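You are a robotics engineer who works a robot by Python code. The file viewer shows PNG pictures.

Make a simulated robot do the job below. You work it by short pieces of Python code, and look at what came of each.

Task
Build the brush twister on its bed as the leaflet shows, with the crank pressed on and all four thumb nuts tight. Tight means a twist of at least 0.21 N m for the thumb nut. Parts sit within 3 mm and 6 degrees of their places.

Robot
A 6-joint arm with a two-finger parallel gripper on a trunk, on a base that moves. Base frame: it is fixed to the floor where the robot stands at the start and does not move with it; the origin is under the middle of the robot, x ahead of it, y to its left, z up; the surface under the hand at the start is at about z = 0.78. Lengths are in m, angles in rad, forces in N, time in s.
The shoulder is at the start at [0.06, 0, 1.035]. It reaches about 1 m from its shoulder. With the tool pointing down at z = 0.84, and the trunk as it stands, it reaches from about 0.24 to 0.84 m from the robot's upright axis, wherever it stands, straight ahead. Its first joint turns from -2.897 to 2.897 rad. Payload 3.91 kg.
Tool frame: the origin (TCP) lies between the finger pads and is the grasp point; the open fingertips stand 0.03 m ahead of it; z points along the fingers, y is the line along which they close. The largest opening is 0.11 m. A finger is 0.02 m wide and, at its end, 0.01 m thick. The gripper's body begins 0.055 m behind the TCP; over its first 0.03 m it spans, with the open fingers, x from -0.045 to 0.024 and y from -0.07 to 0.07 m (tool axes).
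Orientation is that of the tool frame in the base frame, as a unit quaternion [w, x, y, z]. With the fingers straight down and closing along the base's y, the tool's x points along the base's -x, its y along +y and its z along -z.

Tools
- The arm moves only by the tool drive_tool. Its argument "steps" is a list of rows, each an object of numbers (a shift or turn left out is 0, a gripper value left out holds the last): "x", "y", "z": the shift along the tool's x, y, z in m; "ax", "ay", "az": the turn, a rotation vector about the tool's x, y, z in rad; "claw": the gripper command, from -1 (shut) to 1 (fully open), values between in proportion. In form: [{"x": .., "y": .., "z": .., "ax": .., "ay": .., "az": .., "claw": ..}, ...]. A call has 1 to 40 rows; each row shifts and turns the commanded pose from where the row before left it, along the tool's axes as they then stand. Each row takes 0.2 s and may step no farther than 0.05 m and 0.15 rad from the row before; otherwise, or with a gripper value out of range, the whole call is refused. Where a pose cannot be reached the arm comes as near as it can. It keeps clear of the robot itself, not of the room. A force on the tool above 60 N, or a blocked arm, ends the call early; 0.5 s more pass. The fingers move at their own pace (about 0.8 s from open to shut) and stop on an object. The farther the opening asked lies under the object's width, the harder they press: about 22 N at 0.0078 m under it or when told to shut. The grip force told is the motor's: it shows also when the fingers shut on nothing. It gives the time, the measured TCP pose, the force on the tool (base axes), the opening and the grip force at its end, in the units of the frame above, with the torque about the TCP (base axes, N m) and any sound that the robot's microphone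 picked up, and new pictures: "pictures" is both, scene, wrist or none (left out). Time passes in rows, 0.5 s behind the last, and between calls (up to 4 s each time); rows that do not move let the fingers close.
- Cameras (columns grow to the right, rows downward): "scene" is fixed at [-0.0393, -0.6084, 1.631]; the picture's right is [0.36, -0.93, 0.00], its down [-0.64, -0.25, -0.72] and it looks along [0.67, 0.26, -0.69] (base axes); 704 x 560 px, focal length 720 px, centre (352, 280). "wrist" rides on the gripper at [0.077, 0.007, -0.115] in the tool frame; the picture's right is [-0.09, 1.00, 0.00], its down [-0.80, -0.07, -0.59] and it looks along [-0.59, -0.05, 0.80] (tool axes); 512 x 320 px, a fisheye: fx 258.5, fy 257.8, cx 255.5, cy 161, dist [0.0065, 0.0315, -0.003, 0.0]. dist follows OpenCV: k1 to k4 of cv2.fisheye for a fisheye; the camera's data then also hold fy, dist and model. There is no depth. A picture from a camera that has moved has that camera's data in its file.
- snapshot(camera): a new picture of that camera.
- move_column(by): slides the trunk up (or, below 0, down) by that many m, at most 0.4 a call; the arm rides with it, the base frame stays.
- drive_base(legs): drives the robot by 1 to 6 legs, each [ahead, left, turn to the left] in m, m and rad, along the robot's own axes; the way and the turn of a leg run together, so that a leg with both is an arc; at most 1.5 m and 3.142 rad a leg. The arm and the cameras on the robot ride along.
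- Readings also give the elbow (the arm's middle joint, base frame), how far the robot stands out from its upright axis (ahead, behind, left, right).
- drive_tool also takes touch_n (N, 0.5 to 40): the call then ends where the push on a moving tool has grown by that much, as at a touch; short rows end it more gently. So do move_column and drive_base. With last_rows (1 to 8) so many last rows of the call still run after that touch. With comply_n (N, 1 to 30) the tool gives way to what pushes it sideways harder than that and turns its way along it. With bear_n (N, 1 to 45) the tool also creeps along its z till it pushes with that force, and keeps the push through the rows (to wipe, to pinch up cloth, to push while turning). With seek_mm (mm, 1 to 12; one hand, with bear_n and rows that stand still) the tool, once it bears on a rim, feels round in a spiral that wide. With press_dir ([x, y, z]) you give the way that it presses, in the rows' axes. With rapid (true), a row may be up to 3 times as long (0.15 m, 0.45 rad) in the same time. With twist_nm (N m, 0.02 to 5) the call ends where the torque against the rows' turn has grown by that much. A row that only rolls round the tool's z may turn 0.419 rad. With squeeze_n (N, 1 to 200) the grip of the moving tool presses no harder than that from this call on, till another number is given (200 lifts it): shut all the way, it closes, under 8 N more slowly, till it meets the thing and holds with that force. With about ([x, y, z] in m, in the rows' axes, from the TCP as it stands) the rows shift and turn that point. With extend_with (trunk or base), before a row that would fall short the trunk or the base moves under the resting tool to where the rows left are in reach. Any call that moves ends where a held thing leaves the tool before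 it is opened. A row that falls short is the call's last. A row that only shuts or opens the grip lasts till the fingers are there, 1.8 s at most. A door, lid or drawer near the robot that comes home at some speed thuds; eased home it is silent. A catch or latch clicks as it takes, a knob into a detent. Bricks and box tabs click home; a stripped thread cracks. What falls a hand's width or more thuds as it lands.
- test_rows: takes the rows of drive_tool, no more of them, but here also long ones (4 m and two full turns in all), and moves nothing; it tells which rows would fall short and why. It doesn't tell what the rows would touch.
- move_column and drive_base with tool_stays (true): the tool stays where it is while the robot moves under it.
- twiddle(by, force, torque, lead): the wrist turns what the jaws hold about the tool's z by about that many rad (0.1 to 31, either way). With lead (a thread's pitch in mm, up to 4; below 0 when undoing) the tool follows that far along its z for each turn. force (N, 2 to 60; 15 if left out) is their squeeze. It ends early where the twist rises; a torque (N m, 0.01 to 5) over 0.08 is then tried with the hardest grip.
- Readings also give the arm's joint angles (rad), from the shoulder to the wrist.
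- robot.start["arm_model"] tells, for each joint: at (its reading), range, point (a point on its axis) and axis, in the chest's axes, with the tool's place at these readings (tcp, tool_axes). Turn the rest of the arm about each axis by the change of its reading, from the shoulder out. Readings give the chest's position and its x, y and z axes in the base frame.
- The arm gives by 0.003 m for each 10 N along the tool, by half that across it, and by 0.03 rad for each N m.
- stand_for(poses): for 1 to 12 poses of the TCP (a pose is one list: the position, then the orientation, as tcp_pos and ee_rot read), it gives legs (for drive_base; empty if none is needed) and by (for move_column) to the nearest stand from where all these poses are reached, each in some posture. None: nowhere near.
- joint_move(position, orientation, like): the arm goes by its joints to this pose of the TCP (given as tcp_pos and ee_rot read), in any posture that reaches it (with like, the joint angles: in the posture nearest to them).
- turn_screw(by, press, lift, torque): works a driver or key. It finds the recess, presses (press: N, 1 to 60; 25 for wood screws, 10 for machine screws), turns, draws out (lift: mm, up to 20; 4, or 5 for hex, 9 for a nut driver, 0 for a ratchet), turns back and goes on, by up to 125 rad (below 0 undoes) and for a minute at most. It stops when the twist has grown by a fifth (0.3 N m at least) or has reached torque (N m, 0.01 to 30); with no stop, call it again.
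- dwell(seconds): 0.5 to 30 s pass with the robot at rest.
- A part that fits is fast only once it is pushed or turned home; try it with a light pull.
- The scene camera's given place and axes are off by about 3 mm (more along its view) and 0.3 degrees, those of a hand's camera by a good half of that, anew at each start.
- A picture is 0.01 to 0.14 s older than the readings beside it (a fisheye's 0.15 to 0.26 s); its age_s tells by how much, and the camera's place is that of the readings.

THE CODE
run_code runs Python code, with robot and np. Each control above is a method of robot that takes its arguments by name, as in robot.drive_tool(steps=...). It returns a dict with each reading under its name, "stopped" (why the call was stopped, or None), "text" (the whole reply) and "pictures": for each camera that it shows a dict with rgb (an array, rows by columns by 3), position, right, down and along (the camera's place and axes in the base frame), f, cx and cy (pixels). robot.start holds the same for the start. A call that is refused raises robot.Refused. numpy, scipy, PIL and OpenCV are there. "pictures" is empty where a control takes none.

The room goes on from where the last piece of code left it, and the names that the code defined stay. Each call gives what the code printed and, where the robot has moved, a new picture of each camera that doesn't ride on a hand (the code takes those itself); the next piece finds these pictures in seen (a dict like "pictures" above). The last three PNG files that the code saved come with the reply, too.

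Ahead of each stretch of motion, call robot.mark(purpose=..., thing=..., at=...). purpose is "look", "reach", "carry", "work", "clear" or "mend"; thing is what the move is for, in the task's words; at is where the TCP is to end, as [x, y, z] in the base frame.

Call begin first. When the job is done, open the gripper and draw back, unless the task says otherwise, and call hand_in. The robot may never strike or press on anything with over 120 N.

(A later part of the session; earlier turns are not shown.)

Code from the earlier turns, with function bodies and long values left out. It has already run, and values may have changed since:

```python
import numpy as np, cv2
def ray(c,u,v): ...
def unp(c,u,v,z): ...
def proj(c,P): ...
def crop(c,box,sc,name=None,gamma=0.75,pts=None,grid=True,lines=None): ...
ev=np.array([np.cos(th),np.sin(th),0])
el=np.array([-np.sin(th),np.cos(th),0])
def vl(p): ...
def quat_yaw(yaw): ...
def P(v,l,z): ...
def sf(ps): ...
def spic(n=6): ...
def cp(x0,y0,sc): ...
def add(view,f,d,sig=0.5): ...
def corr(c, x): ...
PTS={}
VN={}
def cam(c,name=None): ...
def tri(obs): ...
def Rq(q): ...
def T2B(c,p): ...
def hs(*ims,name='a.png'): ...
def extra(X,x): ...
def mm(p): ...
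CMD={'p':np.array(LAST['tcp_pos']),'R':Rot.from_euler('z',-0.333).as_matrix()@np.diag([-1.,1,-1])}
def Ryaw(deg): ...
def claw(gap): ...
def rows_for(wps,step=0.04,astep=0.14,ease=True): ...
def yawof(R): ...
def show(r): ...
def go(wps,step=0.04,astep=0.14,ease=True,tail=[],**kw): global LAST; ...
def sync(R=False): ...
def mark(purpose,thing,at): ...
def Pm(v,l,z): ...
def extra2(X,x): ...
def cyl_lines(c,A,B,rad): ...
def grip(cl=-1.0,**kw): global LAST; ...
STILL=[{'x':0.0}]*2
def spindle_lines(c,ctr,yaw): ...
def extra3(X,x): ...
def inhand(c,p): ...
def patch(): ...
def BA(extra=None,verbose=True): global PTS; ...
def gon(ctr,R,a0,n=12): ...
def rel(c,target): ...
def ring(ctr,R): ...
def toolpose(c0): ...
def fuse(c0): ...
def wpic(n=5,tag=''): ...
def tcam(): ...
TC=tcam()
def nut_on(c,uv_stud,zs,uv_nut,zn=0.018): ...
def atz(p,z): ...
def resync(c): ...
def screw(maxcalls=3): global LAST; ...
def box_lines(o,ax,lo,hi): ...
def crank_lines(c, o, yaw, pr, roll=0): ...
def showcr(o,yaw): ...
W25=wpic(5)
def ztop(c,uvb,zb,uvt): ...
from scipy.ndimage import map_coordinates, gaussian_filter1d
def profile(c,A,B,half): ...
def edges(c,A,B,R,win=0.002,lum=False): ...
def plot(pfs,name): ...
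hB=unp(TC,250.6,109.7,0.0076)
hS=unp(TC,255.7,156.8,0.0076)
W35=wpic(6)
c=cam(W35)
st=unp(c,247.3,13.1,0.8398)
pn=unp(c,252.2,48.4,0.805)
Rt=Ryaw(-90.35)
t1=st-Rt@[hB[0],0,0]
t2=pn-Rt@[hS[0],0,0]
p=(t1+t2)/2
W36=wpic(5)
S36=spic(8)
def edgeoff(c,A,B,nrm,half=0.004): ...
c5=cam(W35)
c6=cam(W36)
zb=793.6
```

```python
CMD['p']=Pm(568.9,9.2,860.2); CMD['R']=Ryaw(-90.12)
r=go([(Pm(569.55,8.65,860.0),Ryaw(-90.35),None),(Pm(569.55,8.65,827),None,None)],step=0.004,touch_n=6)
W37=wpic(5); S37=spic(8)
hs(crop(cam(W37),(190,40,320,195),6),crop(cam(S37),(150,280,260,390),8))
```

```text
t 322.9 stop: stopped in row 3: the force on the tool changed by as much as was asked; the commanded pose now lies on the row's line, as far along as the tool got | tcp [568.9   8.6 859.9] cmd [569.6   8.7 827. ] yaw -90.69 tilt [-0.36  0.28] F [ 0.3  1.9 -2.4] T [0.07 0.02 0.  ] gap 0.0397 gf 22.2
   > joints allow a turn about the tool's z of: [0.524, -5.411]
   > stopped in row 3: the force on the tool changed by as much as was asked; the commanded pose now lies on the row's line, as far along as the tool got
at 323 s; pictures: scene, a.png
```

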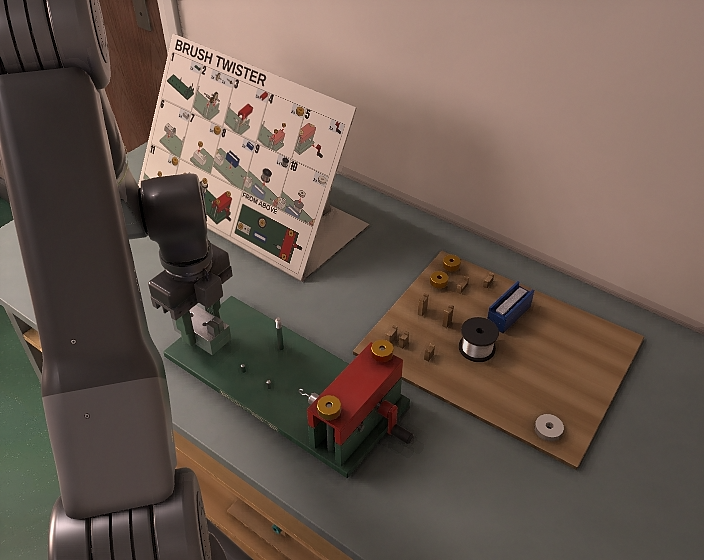

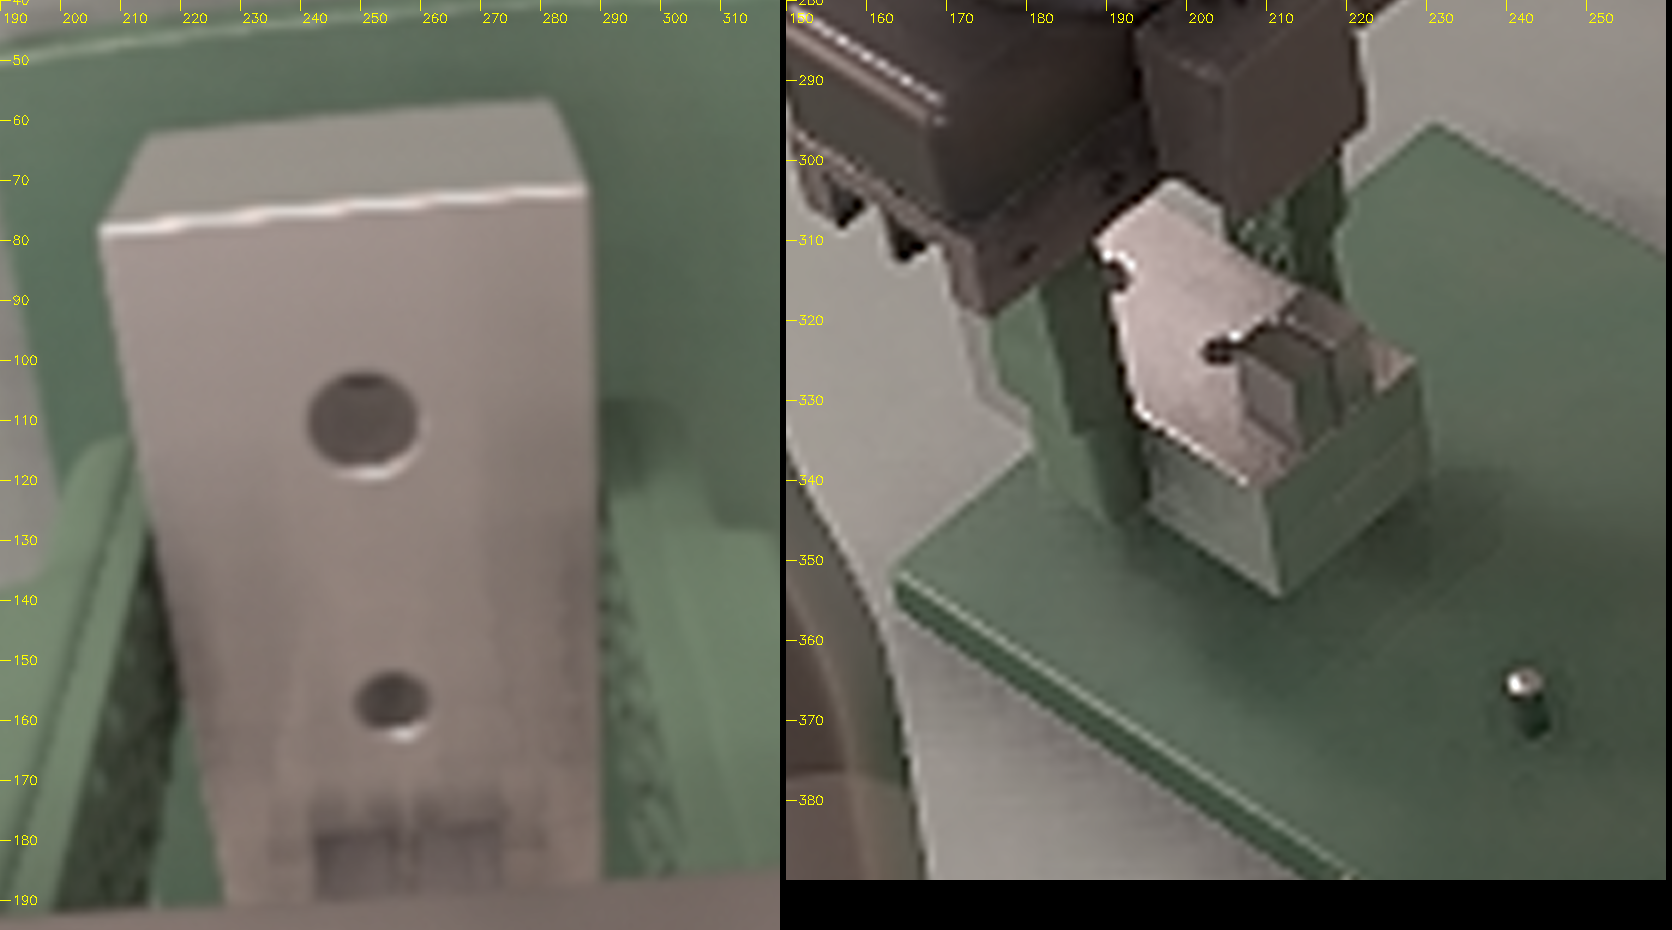

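```python
CMD['p']=Pm(569.55,8.65,859.9)
r=go([(Pm(569.25,10.05,860.2),Ryaw(-90.2),None),(Pm(569.25,10.05,827),None,None)],step=0.004,touch_n=6)
W37=wpic(5); S37=spic(8)
hs(crop(cam(W37),(190,40,320,195),6),crop(cam(S37),(150,280,260,390),8))
```

```text
t 325.5 stop: stopped in row 10: the force on the tool changed by as much as was asked; the commanded pose now lies on the row's line, as far along as the tool got | tcp [568.7   9.4 832.4] cmd [569.2  10.  827. ] yaw -90.53 tilt [ 0.09 -0.07] F [ 0.1 -1.  -3. ] T [-0.    0.01  0.  ] gap 0.0397 gf 22.7
   > joints allow a turn about the tool's z of: [0.524, -5.411]
   > stopped in row 10: the force on the tool changed by as much as was asked; the commanded pose now lies on the row's line, as far along as the tool got
at 325 s; pictures: scene, a.png
```

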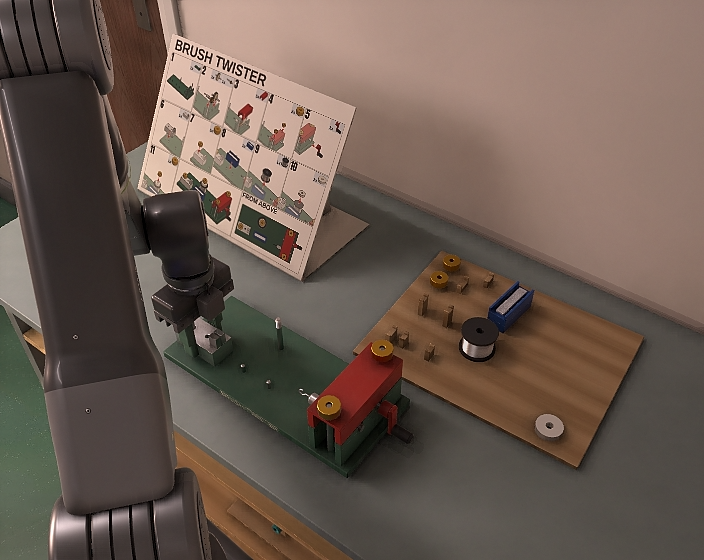

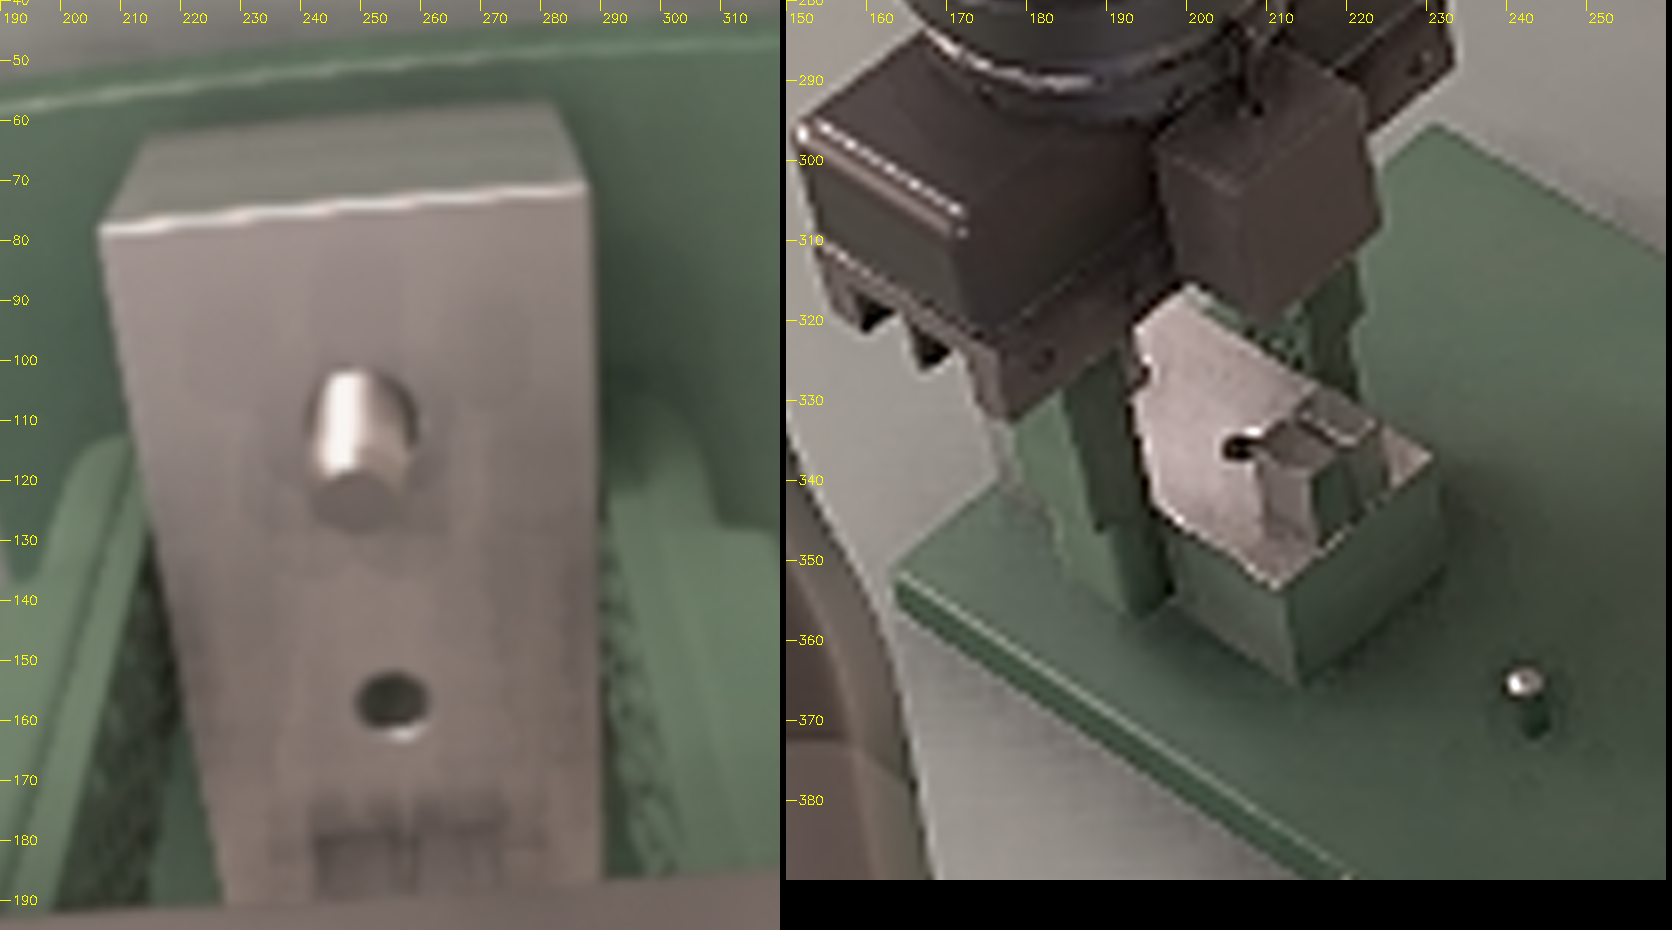

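```python
print('stud in hand',unp(TC,249.8,123.8,-0.0074)*1e3,'hole',unp(TC,250.4,110.0,0.0076)*1e3)
hs(crop(W25,(145,0,280,55),11,gamma=0.7))
c=cam(W25); 
for k in ('nut1','nut2'): print(k,proj(c,PTS[k]))
```

```text
stud in hand [19.64368082 -0.15136689 -7.4       ] hole [19.6907337  -0.09277449  7.6       ]
nut1 [243.47299315  10.22231887]
nut2 [170.69927953  25.99762172]
at 325 s; pictures: a.png
```

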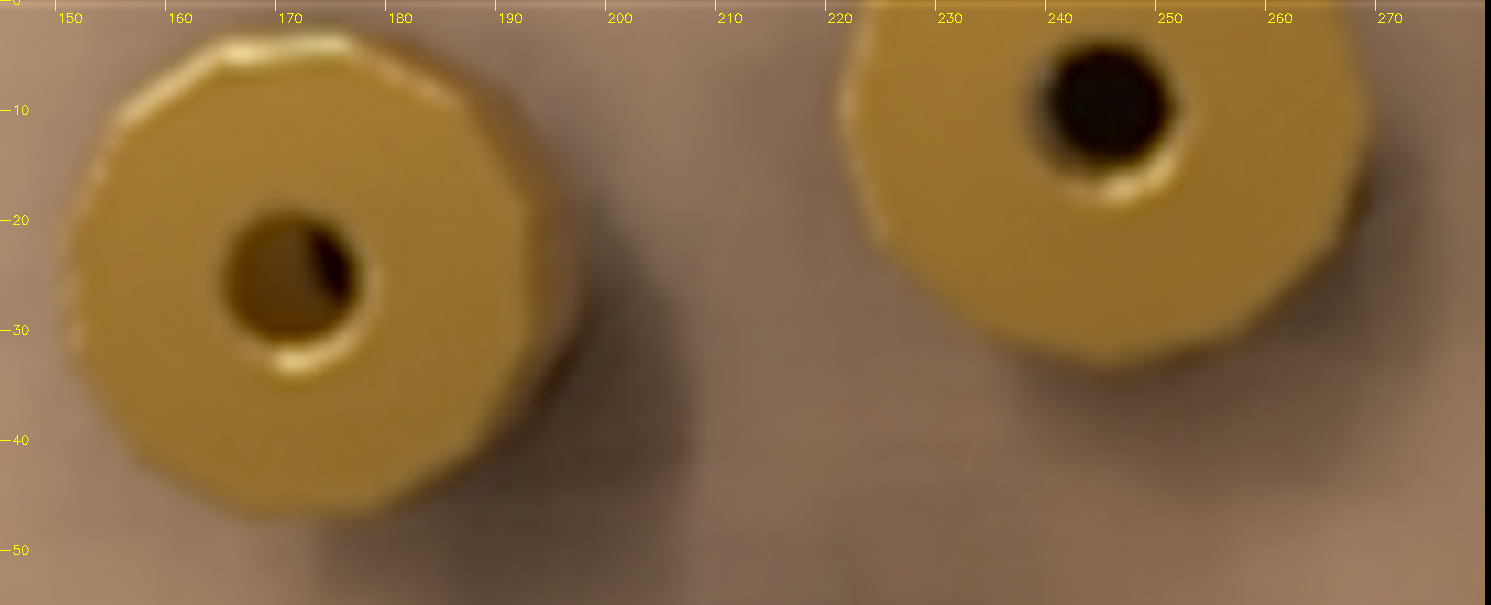

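```python
f=cp(145,0,11)
def flats(c,ctr,vs):
    n=unp(c,*f(*ctr),0.8056); a=[]
    for q in vs:
        d=unp(c,*f(*q),0.8056)-n; a.append(np.arctan2(d@el,d@ev))
    return (np.degrees(np.angle(np.exp(12j*np.array(a)).mean())/12)+15)%30
y2=flats(c,(293,280),[(115,112),(222,38),(352,33),(468,97),(532,210),(476,450),(375,516),(248,521),(135,460)])
y1=flats(c,(1105,105),[(1372,110),(1340,240),(1243,333),(1108,371),(975,335),(873,245),(835,110)]); print(y2,y1)
y2=y2-30 if y2<15 else y2-60; print(y2)
CMD['p']=Pm(568.9,9.7,832.3); CMD['R']=Ryaw(-90.4)
mark('clear','tailstock block',Pm(569,9.7,878))
r=grip(claw(0.050))
n2=PTS['nut2']
mark('reach','thumb nut',atz(n2,0.823))
r=go([(Pm(569,9.7,874),None,None),(Pm(600,-14,905),Ryaw(-84),None),(Pm(700,-85,915),Ryaw(-65),claw(0.040)),(Pm(850,-178,890),Ryaw(y2-7),None),(atz(n2,0.852),Ryaw(y2),None)],step=0.048,tail=STILL)
W38=wpic(5); S38=spic(6); c=cam(W38)
crop(c,(0,0,512,200),3,'a.png')
crop(c,(200,70,310,165),11,'b.png',pts=[n2],lines=[ring(n2,0.015)])
```

```text
23.198453846535827 11.24460484451153
-36.80154615346417
t 326.2 stop: None | tcp [569.2  10.9 832. ] cmd [568.9   9.7 832.3] yaw -90.53 tilt [ 0.02 -0.16] F [-0.1 -0.5 -0.2] T [-0.04 -0.02  0.  ] gap 0.0496 gf 0.1
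   > mean force: [0.11, -0.18, -0.01]
   > joints allow a turn about the tool's z of: [0.524, -5.411]
t 329.9 stop: None | tcp [ 900.5 -203.5  849.7] cmd [ 900.3 -204.2  852. ] yaw -36.70 tilt [-0.11  0.02] F [-0.3 -0.3  0.3] T [-0.03 -0.01 -0.01] gap 0.0398 gf 0.1
   > mean force: [0.02, -0.08, -0.33]
   > joints allow a turn about the tool's z of: [2.094, -3.84]
at 330 s; pictures: scene, a.png, b.png
```

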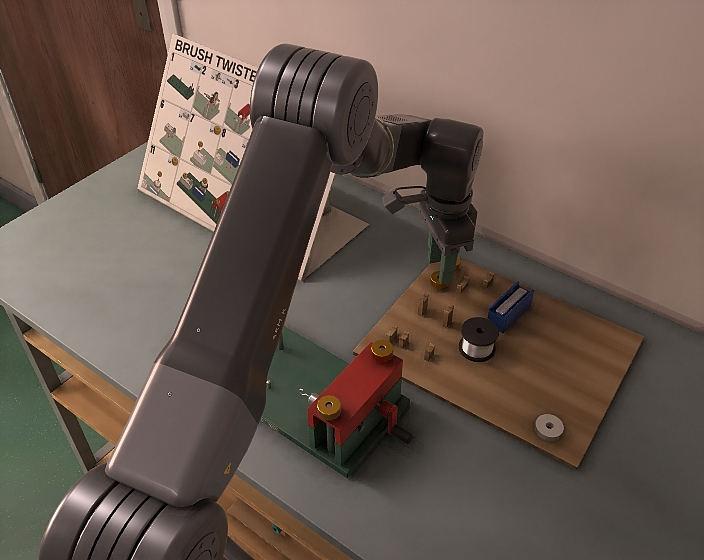

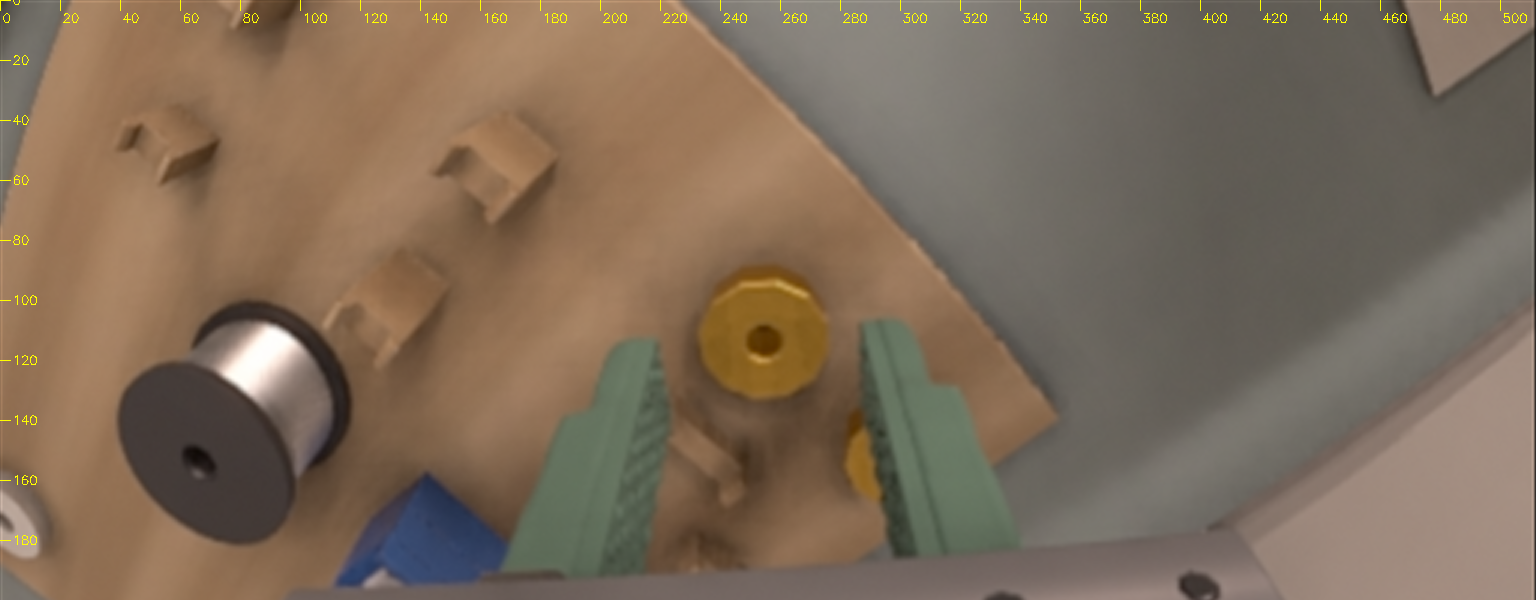

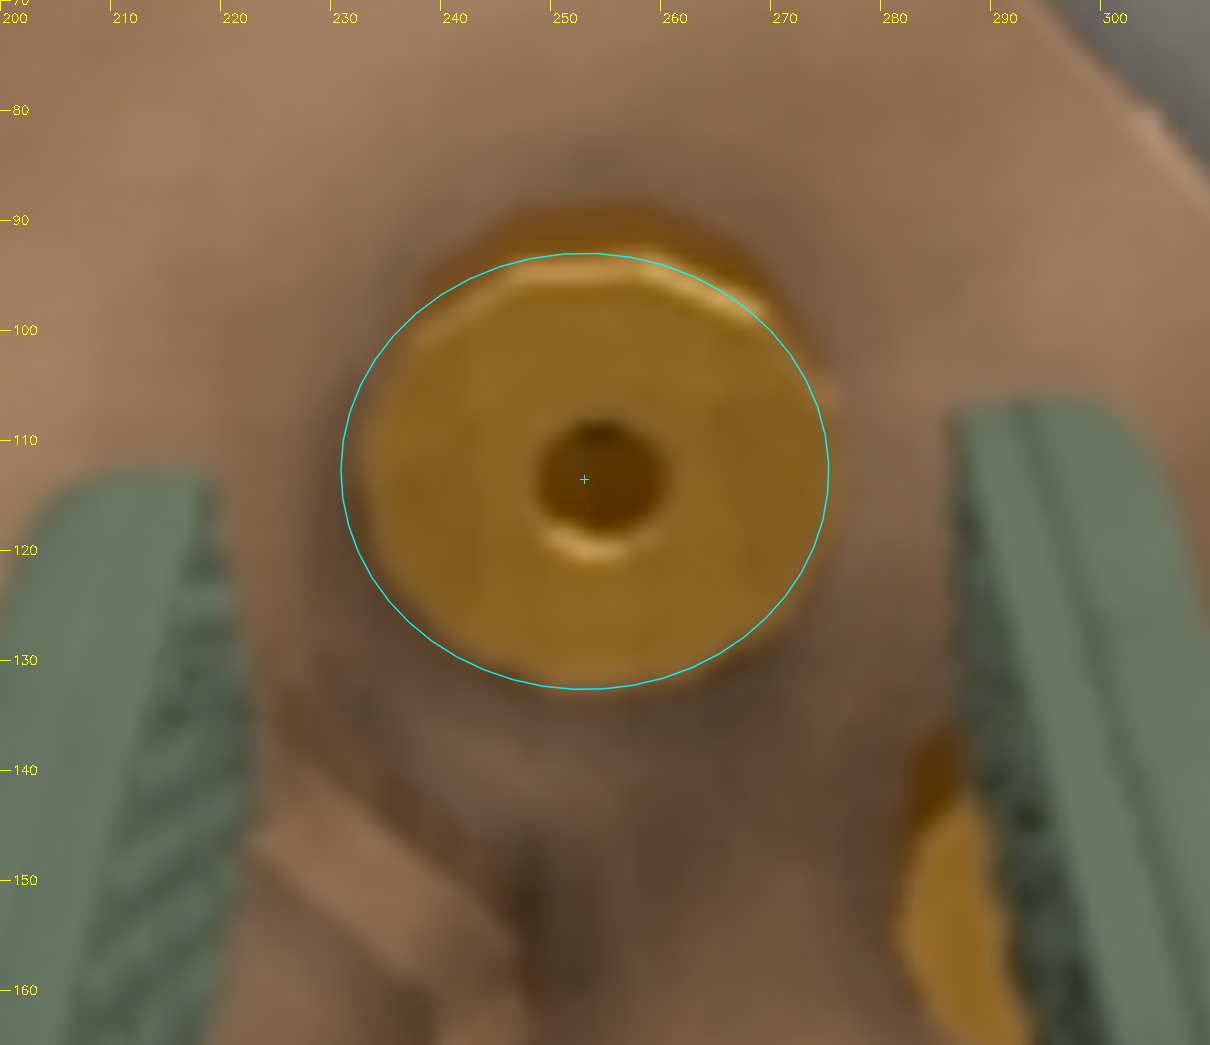

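```python
n=unp(c,254.4,113.6,0.8056); print(mm(n),mm(c['tcp']))
resync(W38); CMD['R']=Ryaw(-36.7)
g_=atz(n,0.8232)
r=go([(g_,None,None)],step=0.02,tail=[{'x':0.0},{'claw':-1.0}])
sL=Pm(569.2,29.6,839.8)
if 0.027<r['finger_gap']<0.030:
    mark('carry','thumb nut',atz(sL,0.866))
    r=go([(g_+[0,0,0.025],None,None),(Pm(870,-186,890),Ryaw(-33),None),(Pm(760,-112,925),Ryaw(-20),None),(Pm(625,-12,930),Ryaw(-5),None),(atz(sL,0.919),Ryaw(0),None)],step=0.048,tail=STILL)
W39=wpic(6); S39=spic(6); c=cam(W39); print(mm(c['tcp']))
crop(c,(185,50,325,165),11,'a.png',pts=[sL],lines=[ring(sL,0.003)])
```

```text
[ 900.9 -203.6  805.6] [ 900.5 -203.4  850.2]
t 331.6 stop: None | tcp [ 899.7 -204.   824.8] cmd [ 900.9 -203.6  823.2] yaw -36.70 tilt [-0.23  0.04] F [ 0.3 -0.7  0.1] T [0.   0.   0.01] gap 0.0285 gf 21.6
   > mean force: [-0.21, -0.01, 0.16]
   > joints allow a turn about the tool's z of: [2.094, -3.84]
t 335.5 stop: None | tcp [568.8  30.  920.2] cmd [569.2  29.6 919. ] yaw -0.29 tilt [-0.11 -0.01] F [ 0.3 -0.3  0.1] T [ 0.01 -0.03  0.03] gap 0.0285 gf 22.0
   > mean force: [0.01, 0.09, -0.72]
   > joints allow a turn about the tool's z of: [2.094, -3.84]
[568.8  29.8 920. ]
at 336 s; pictures: scene, a.png
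```

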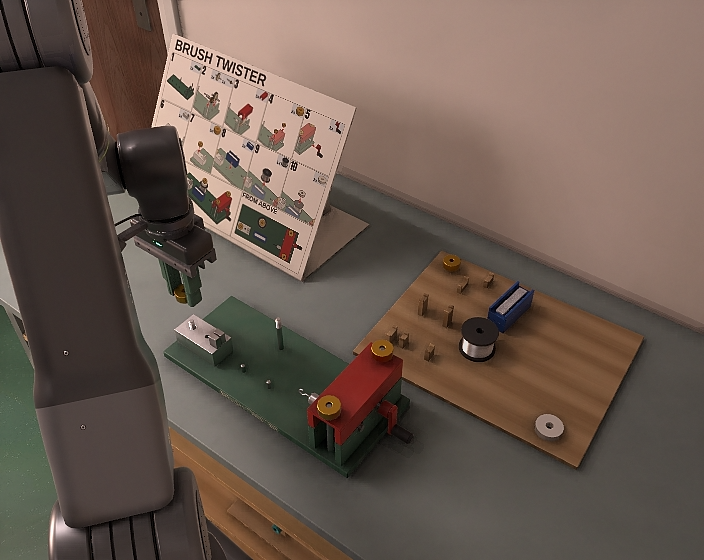

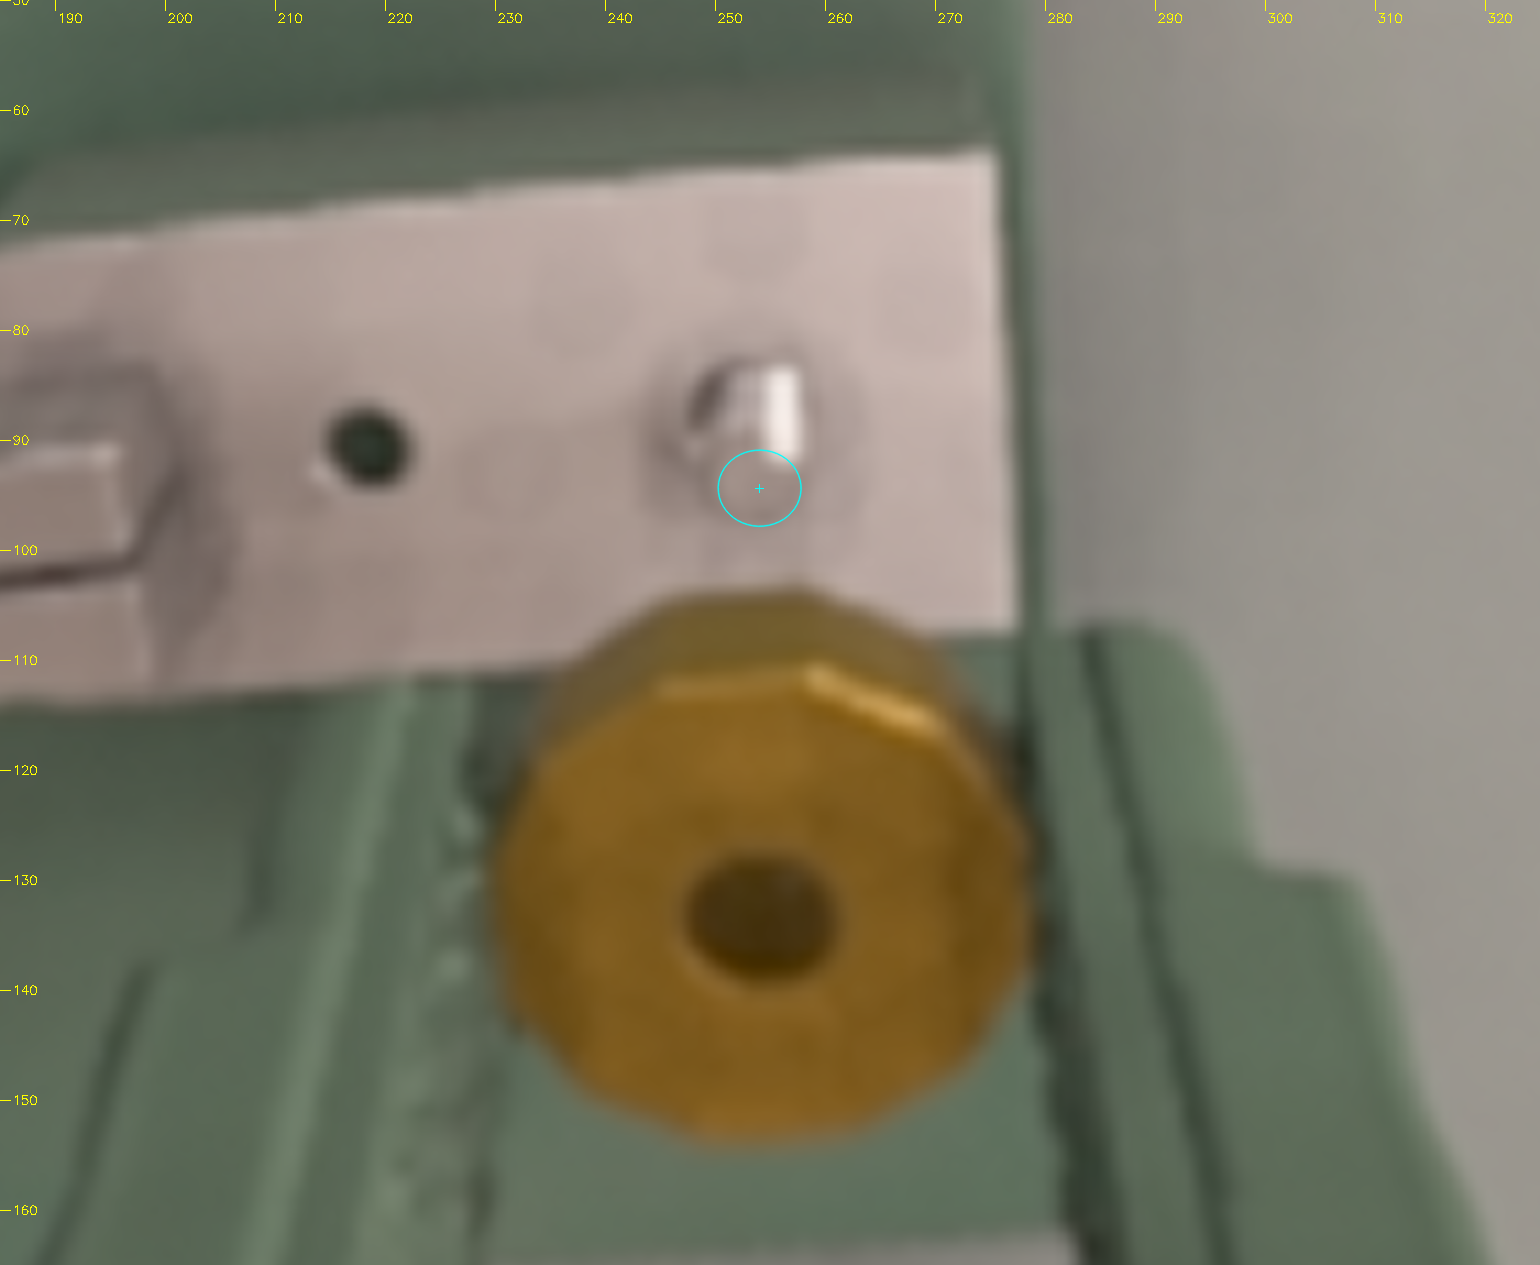

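```python
d=nut_on(c,(252.5,94.2),0.8398,(254.0,133.5),0.0178); print(mm(d))
p=CMD['p']+d; dz=CMD['p'][2]-c['tcp'][2]
r=go([(atz(p,0.903),None,None),(atz(p,0.880+dz),None,None)],step=0.02,tail=STILL)
W40=wpic(6); print(mm(W40['tcp']))
hs(crop(W39,(200,52,290,112),10,gamma=0.9),crop(W40,(195,62,295,122),10,gamma=0.9))
```

```text
stud [569.   28.4 839.8] nut [569.3  29.7 902.2] tcp [568.8  29.8 920. ]
[-0.3 -1.3  0. ]
t 336.6 stop: None | tcp [569.2  27.9 880.3] cmd [568.9  28.3 879. ] yaw -0.29 tilt [-0.13  0.1 ] F [-0.4  0.8 -1.2] T [-0.01 -0.01 -0.01] gap 0.0285 gf 21.4
   > mean force: [-0.15, -0.07, -0.81]
   > joints allow a turn about the tool's z of: [2.094, -3.84]
[568.9  28.3 880.6]
at 337 s; pictures: scene, a.png
```

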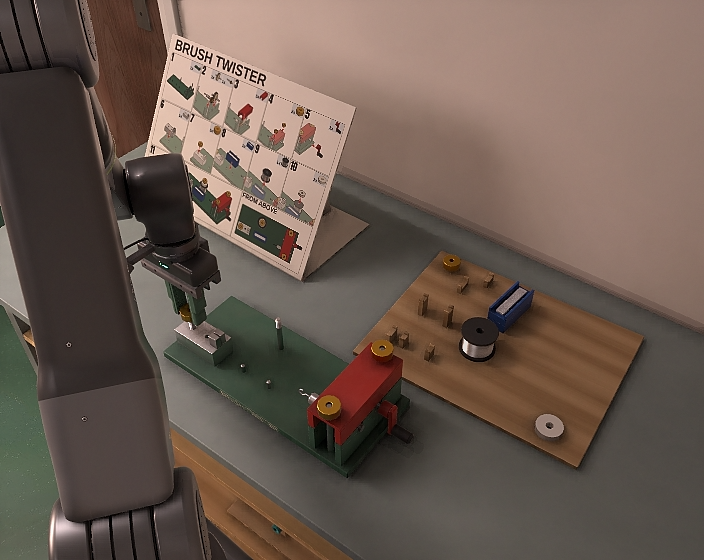

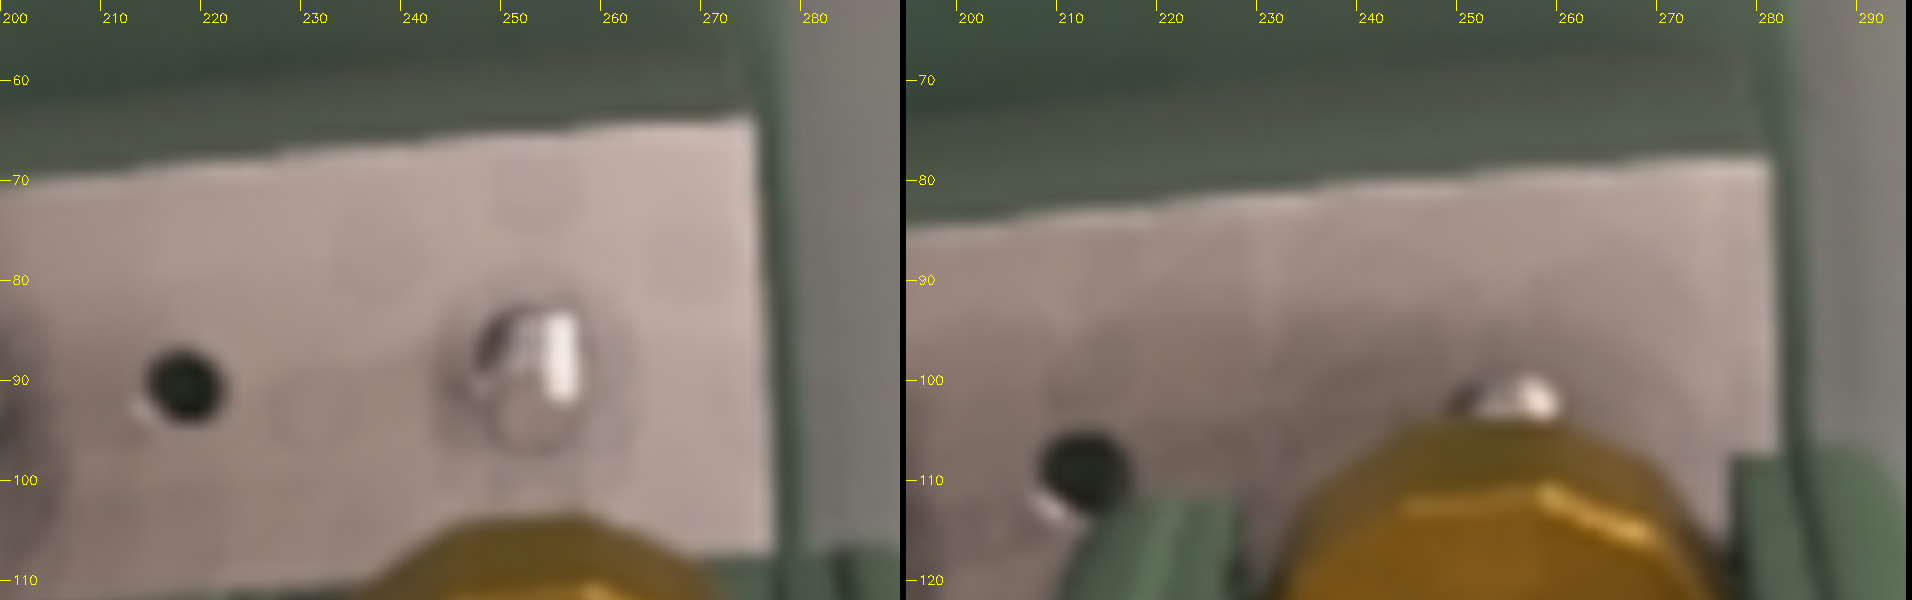

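```python
c1=cam(W39);c2=cam(W40); zt=824.7
e=[(edgeoff(c_,Pm(549,45,zt),Pm(548.8,5,zt),ev),edgeoff(c_,Pm(552,49,zt),Pm(568,49,zt),el)) for c_ in (c1,c2)]; print(e)
h=[unp(c1,218.4,90.7,0.8247),unp(c2,212.8,109.2,0.8247)]; print(mm(h[1]-h[0]))
D=Pm(e[1][0]-e[0][0],e[1][1]-e[0][1],0)
st=unp(c1,252.9,93.9,0.8398)+D; nt=T2B(c2,unp(TC,254.0,133.5,0.0178)); d=st-nt; d[2]=0; print(mm(st),mm(nt),mm(d))
p=CMD['p']+d
r=go([(p-[0,0,0.001],None,None),(atz(p,0.860),None,None)],step=0.003,touch_n=6)
```

```text
[(np.float64(0.15), np.float64(-0.25)), (np.float64(-0.4), np.float64(-0.6))]
[-0.4 -0.8  0. ]
[568.2  28.4 839.8] [569.4  28.1 862.8] [-1.2  0.3  0. ]
t 338.7 stop: stopped in row 8: the force on the tool changed by as much as was asked; the commanded pose now lies on the row's line, as far along as the tool got | tcp [568.6  29.9 866. ] cmd [567.7  28.6 860. ] yaw -0.17 tilt [-0.14  0.21] F [-2.   1.5 -0.7] T [ 0.07 -0.03 -0.01] gap 0.0285 gf 22.3
   > joints allow a turn about the tool's z of: [2.094, -3.84]
   > stopped in row 8: the force on the tool changed by as much as was asked; the commanded pose now lies on the row's line, as far along as the tool got
at 339 s; pictures: scene
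```

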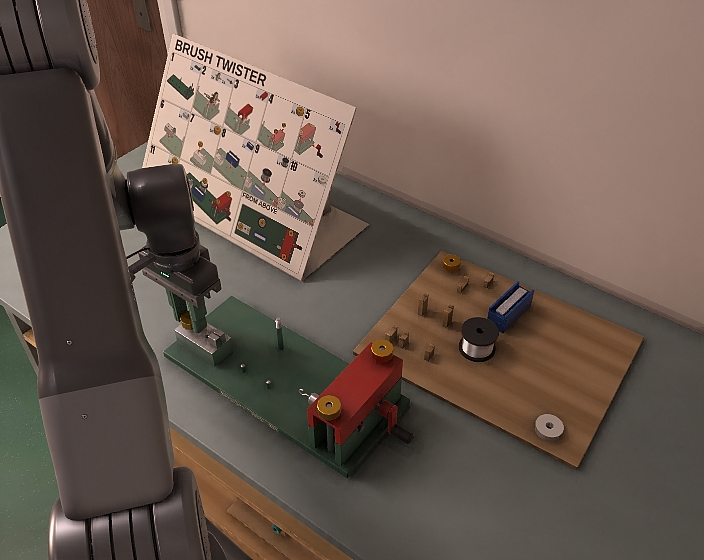

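```python
mark('work','thumb nut',Pm(569,29.5,861))
r=screw(2)
W41=wpic(4); S41=spic()
hs(crop(cam(W41),(170,40,340,190),5),crop(cam(S41),(150,280,260,390),7))
```

```text
t 397.6 stop: None | tcp [569.2  30.  863.7] cmd [567.7  28.6 860. ] yaw -100.01 tilt [ 0.26 -0.39] F [-0.1  0.1  0.4] T [ 0.01 -0.02 -0.01] gap 0.0446 gf 0.0
   > mean force: [0.15, -0.27, -0.35]
   > fingers rolled: 17.453
   > strokes: 7
t 458.4 stop: None | tcp [569.3  30.2 862.3] cmd [567.7  28.6 860. ] yaw -99.75 tilt [ 0.27 -0.56] F [ 0.2 -0.4 -0.3] T [-0.05 -0.01  0.01] gap 0.0444 gf 0.1
   > mean force: [-0.33, -0.18, -0.13]
   > fingers rolled: 15.708
   > strokes: 6
at 458 s; pictures: scene, a.png
```

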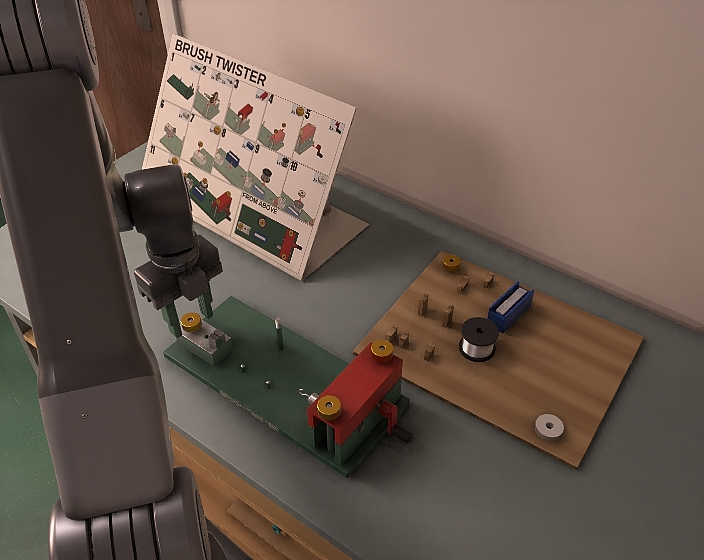

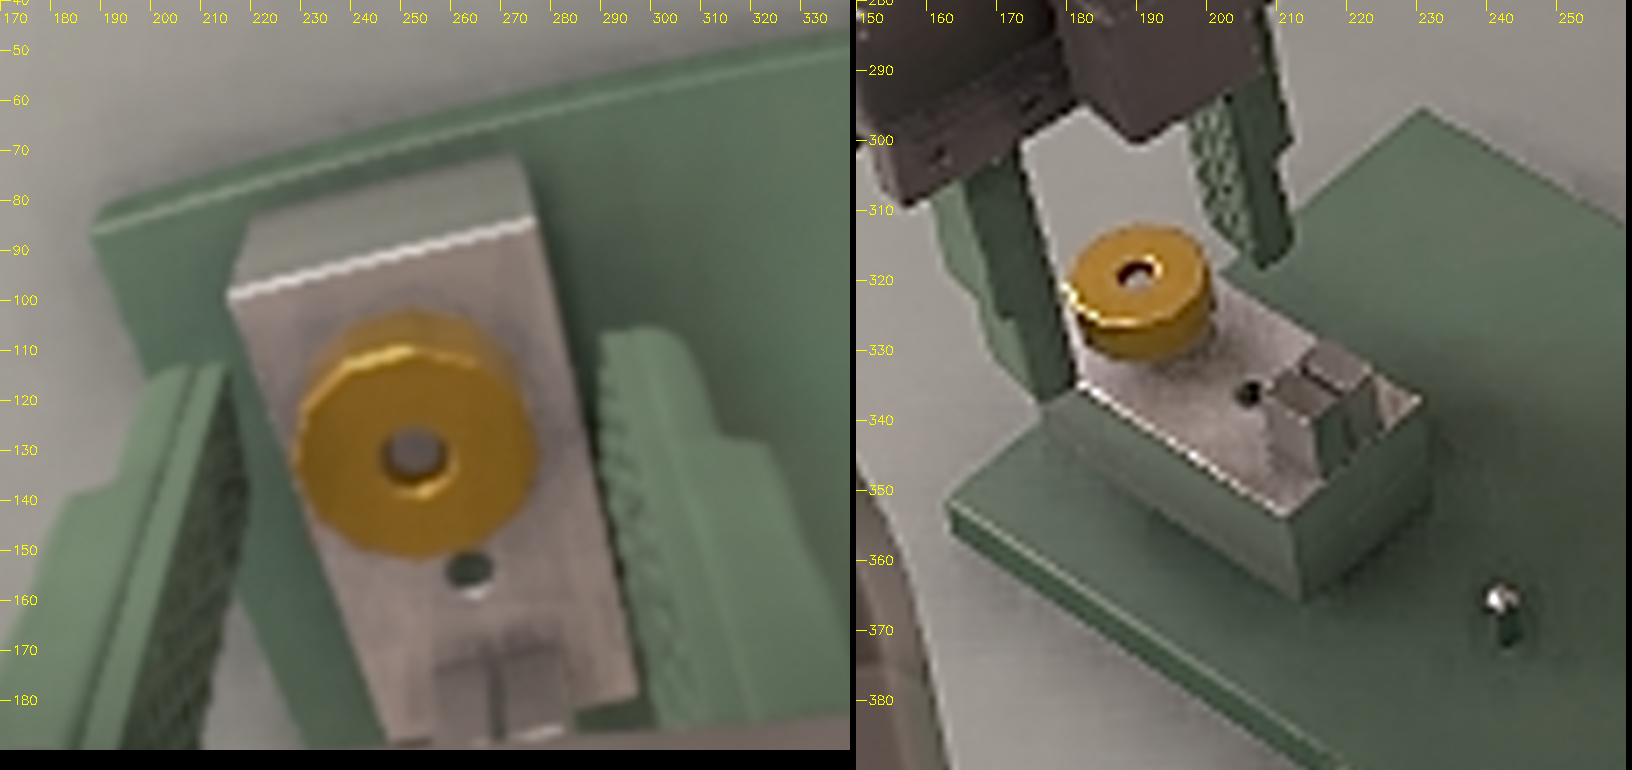

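```python
r=robot.twiddle(by=8,force=15,torque=0.28,lead=1.25); LAST=r; show(r)
W42=wpic(4); S42=spic()
hs(crop(cam(W42),(170,40,340,190),5),crop(cam(S42),(150,280,260,390),7))
```

```text
t 498.1 stop: None | tcp [567.2  28.7 865.5] cmd [567.7  28.6 860. ] yaw -17.77 tilt [ 0.33 -0.7 ] F [0.2 0.1 0.1] T [ 0.01 -0.01 -0.02] gap 0.0457 gf 0.1
   > mean force: [0.06, -0.39, -0.23]
   > fingers rolled: 7.994
   > strokes: 4
at 498 s; pictures: scene, a.png
```

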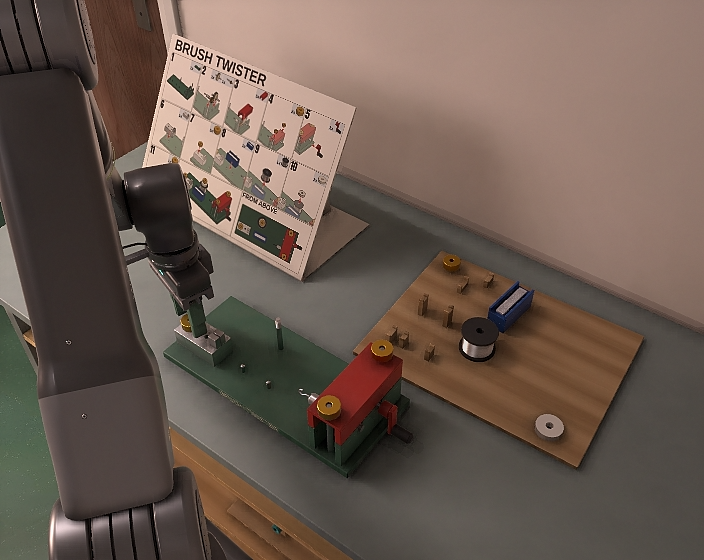

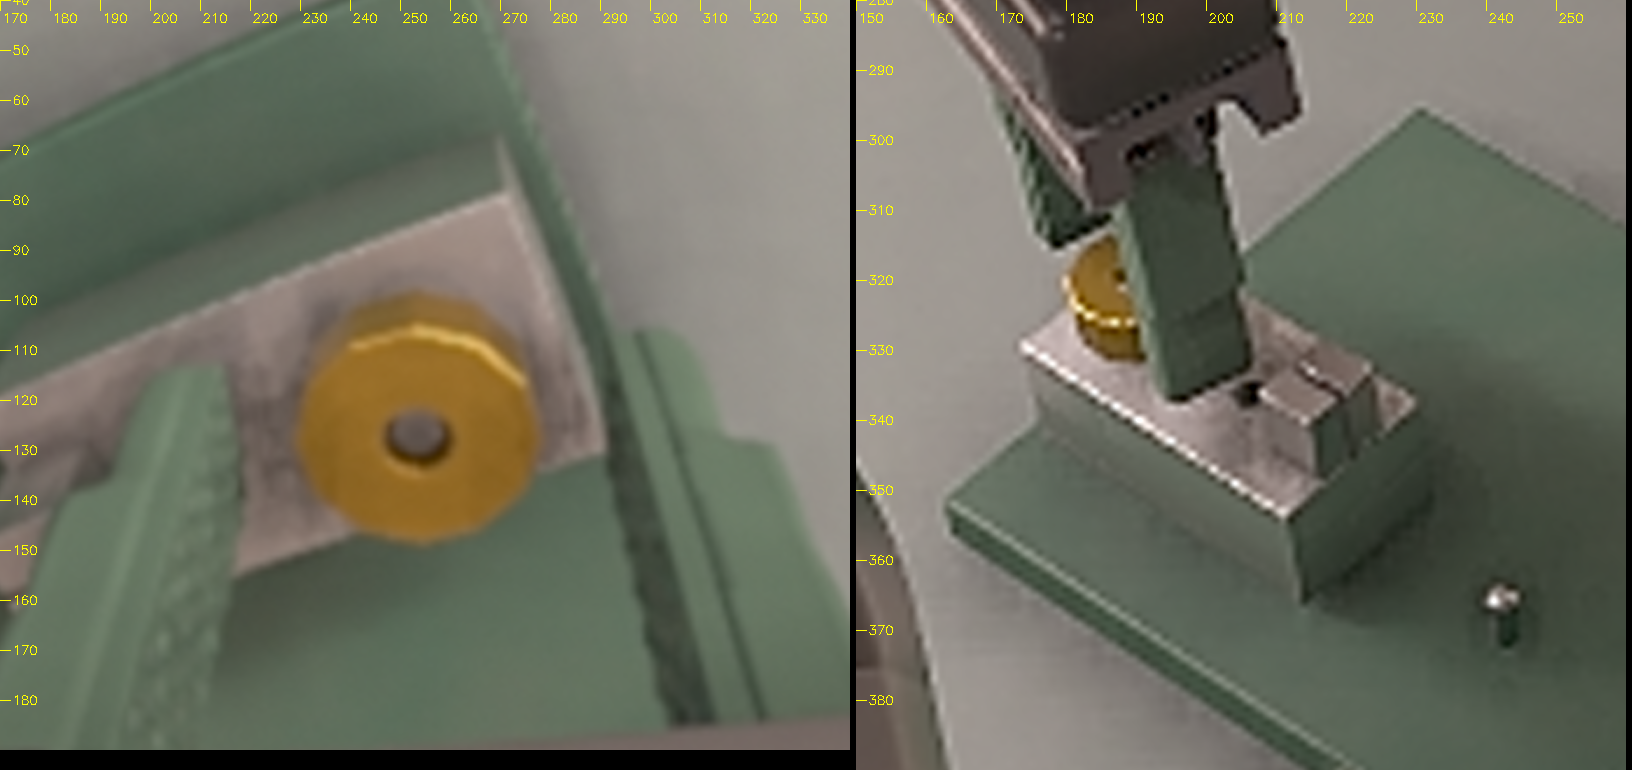

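```python
hs(crop(W41,(220,95,290,160),11,gamma=0.8),crop(W42,(220,90,290,155),11,gamma=0.8))
def fit12(c0,z,uv):
    c=cam(c0); n=unp(c,*uv,z)
    im=c['rgb']; yel=(im[...,0]-im[...,2])/(im.sum(-1)+20)
    an=np.radians(np.arange(0,360,2)); rr=np.arange(0.012,0.018,0.00005)
    Pq=n+rr[None,:,None]*(np.cos(an)[:,None,None]*ev+np.sin(an)[:,None,None]*el); q=proj(c,Pq)
    pf=map_coordinates(yel,[q[...,1],q[...,0]],order=3); g=-gaussian_filter1d(pf,6,axis=1,order=1); R=rr[g.argmax(1)]
    away=(np.cos(an)[:,None]*ev+np.sin(an)[:,None]*el)@(n-c['position'])>0
    a=an[away];R=R[away]; A=np.stack([np.ones_like(a),np.cos(a),np.sin(a),np.cos(12*a),np.sin(12*a)],1); k=np.linalg.lstsq(A,R,rcond=None)[0]
    return mm(n),round(k[0]*1e3,2),'vertex',round(np.degrees(np.arctan2(k[4],k[3]))/12%30,1),'amp',round(np.hypot(k[3],k[4])*1e3,2)
print(fit12(W41,0.8425,(252.6,131.2)),fit12(W42,0.8425,(253.5,127.3)))
print(mm(W41['tcp']),mm(W42['tcp']))
```

```text
(array([568.8,  29.8, 842.5]), np.float64(14.21), 'vertex', np.float64(14.4), 'amp', np.float64(0.14)) (array([566.5,  28.5, 842.5]), np.float64(14.32), 'vertex', np.float64(12.1), 'amp', np.float64(0.1))
[569.7  29.9 862.4] [567.6  28.7 864.9]
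at 498 s; pictures: a.png
```

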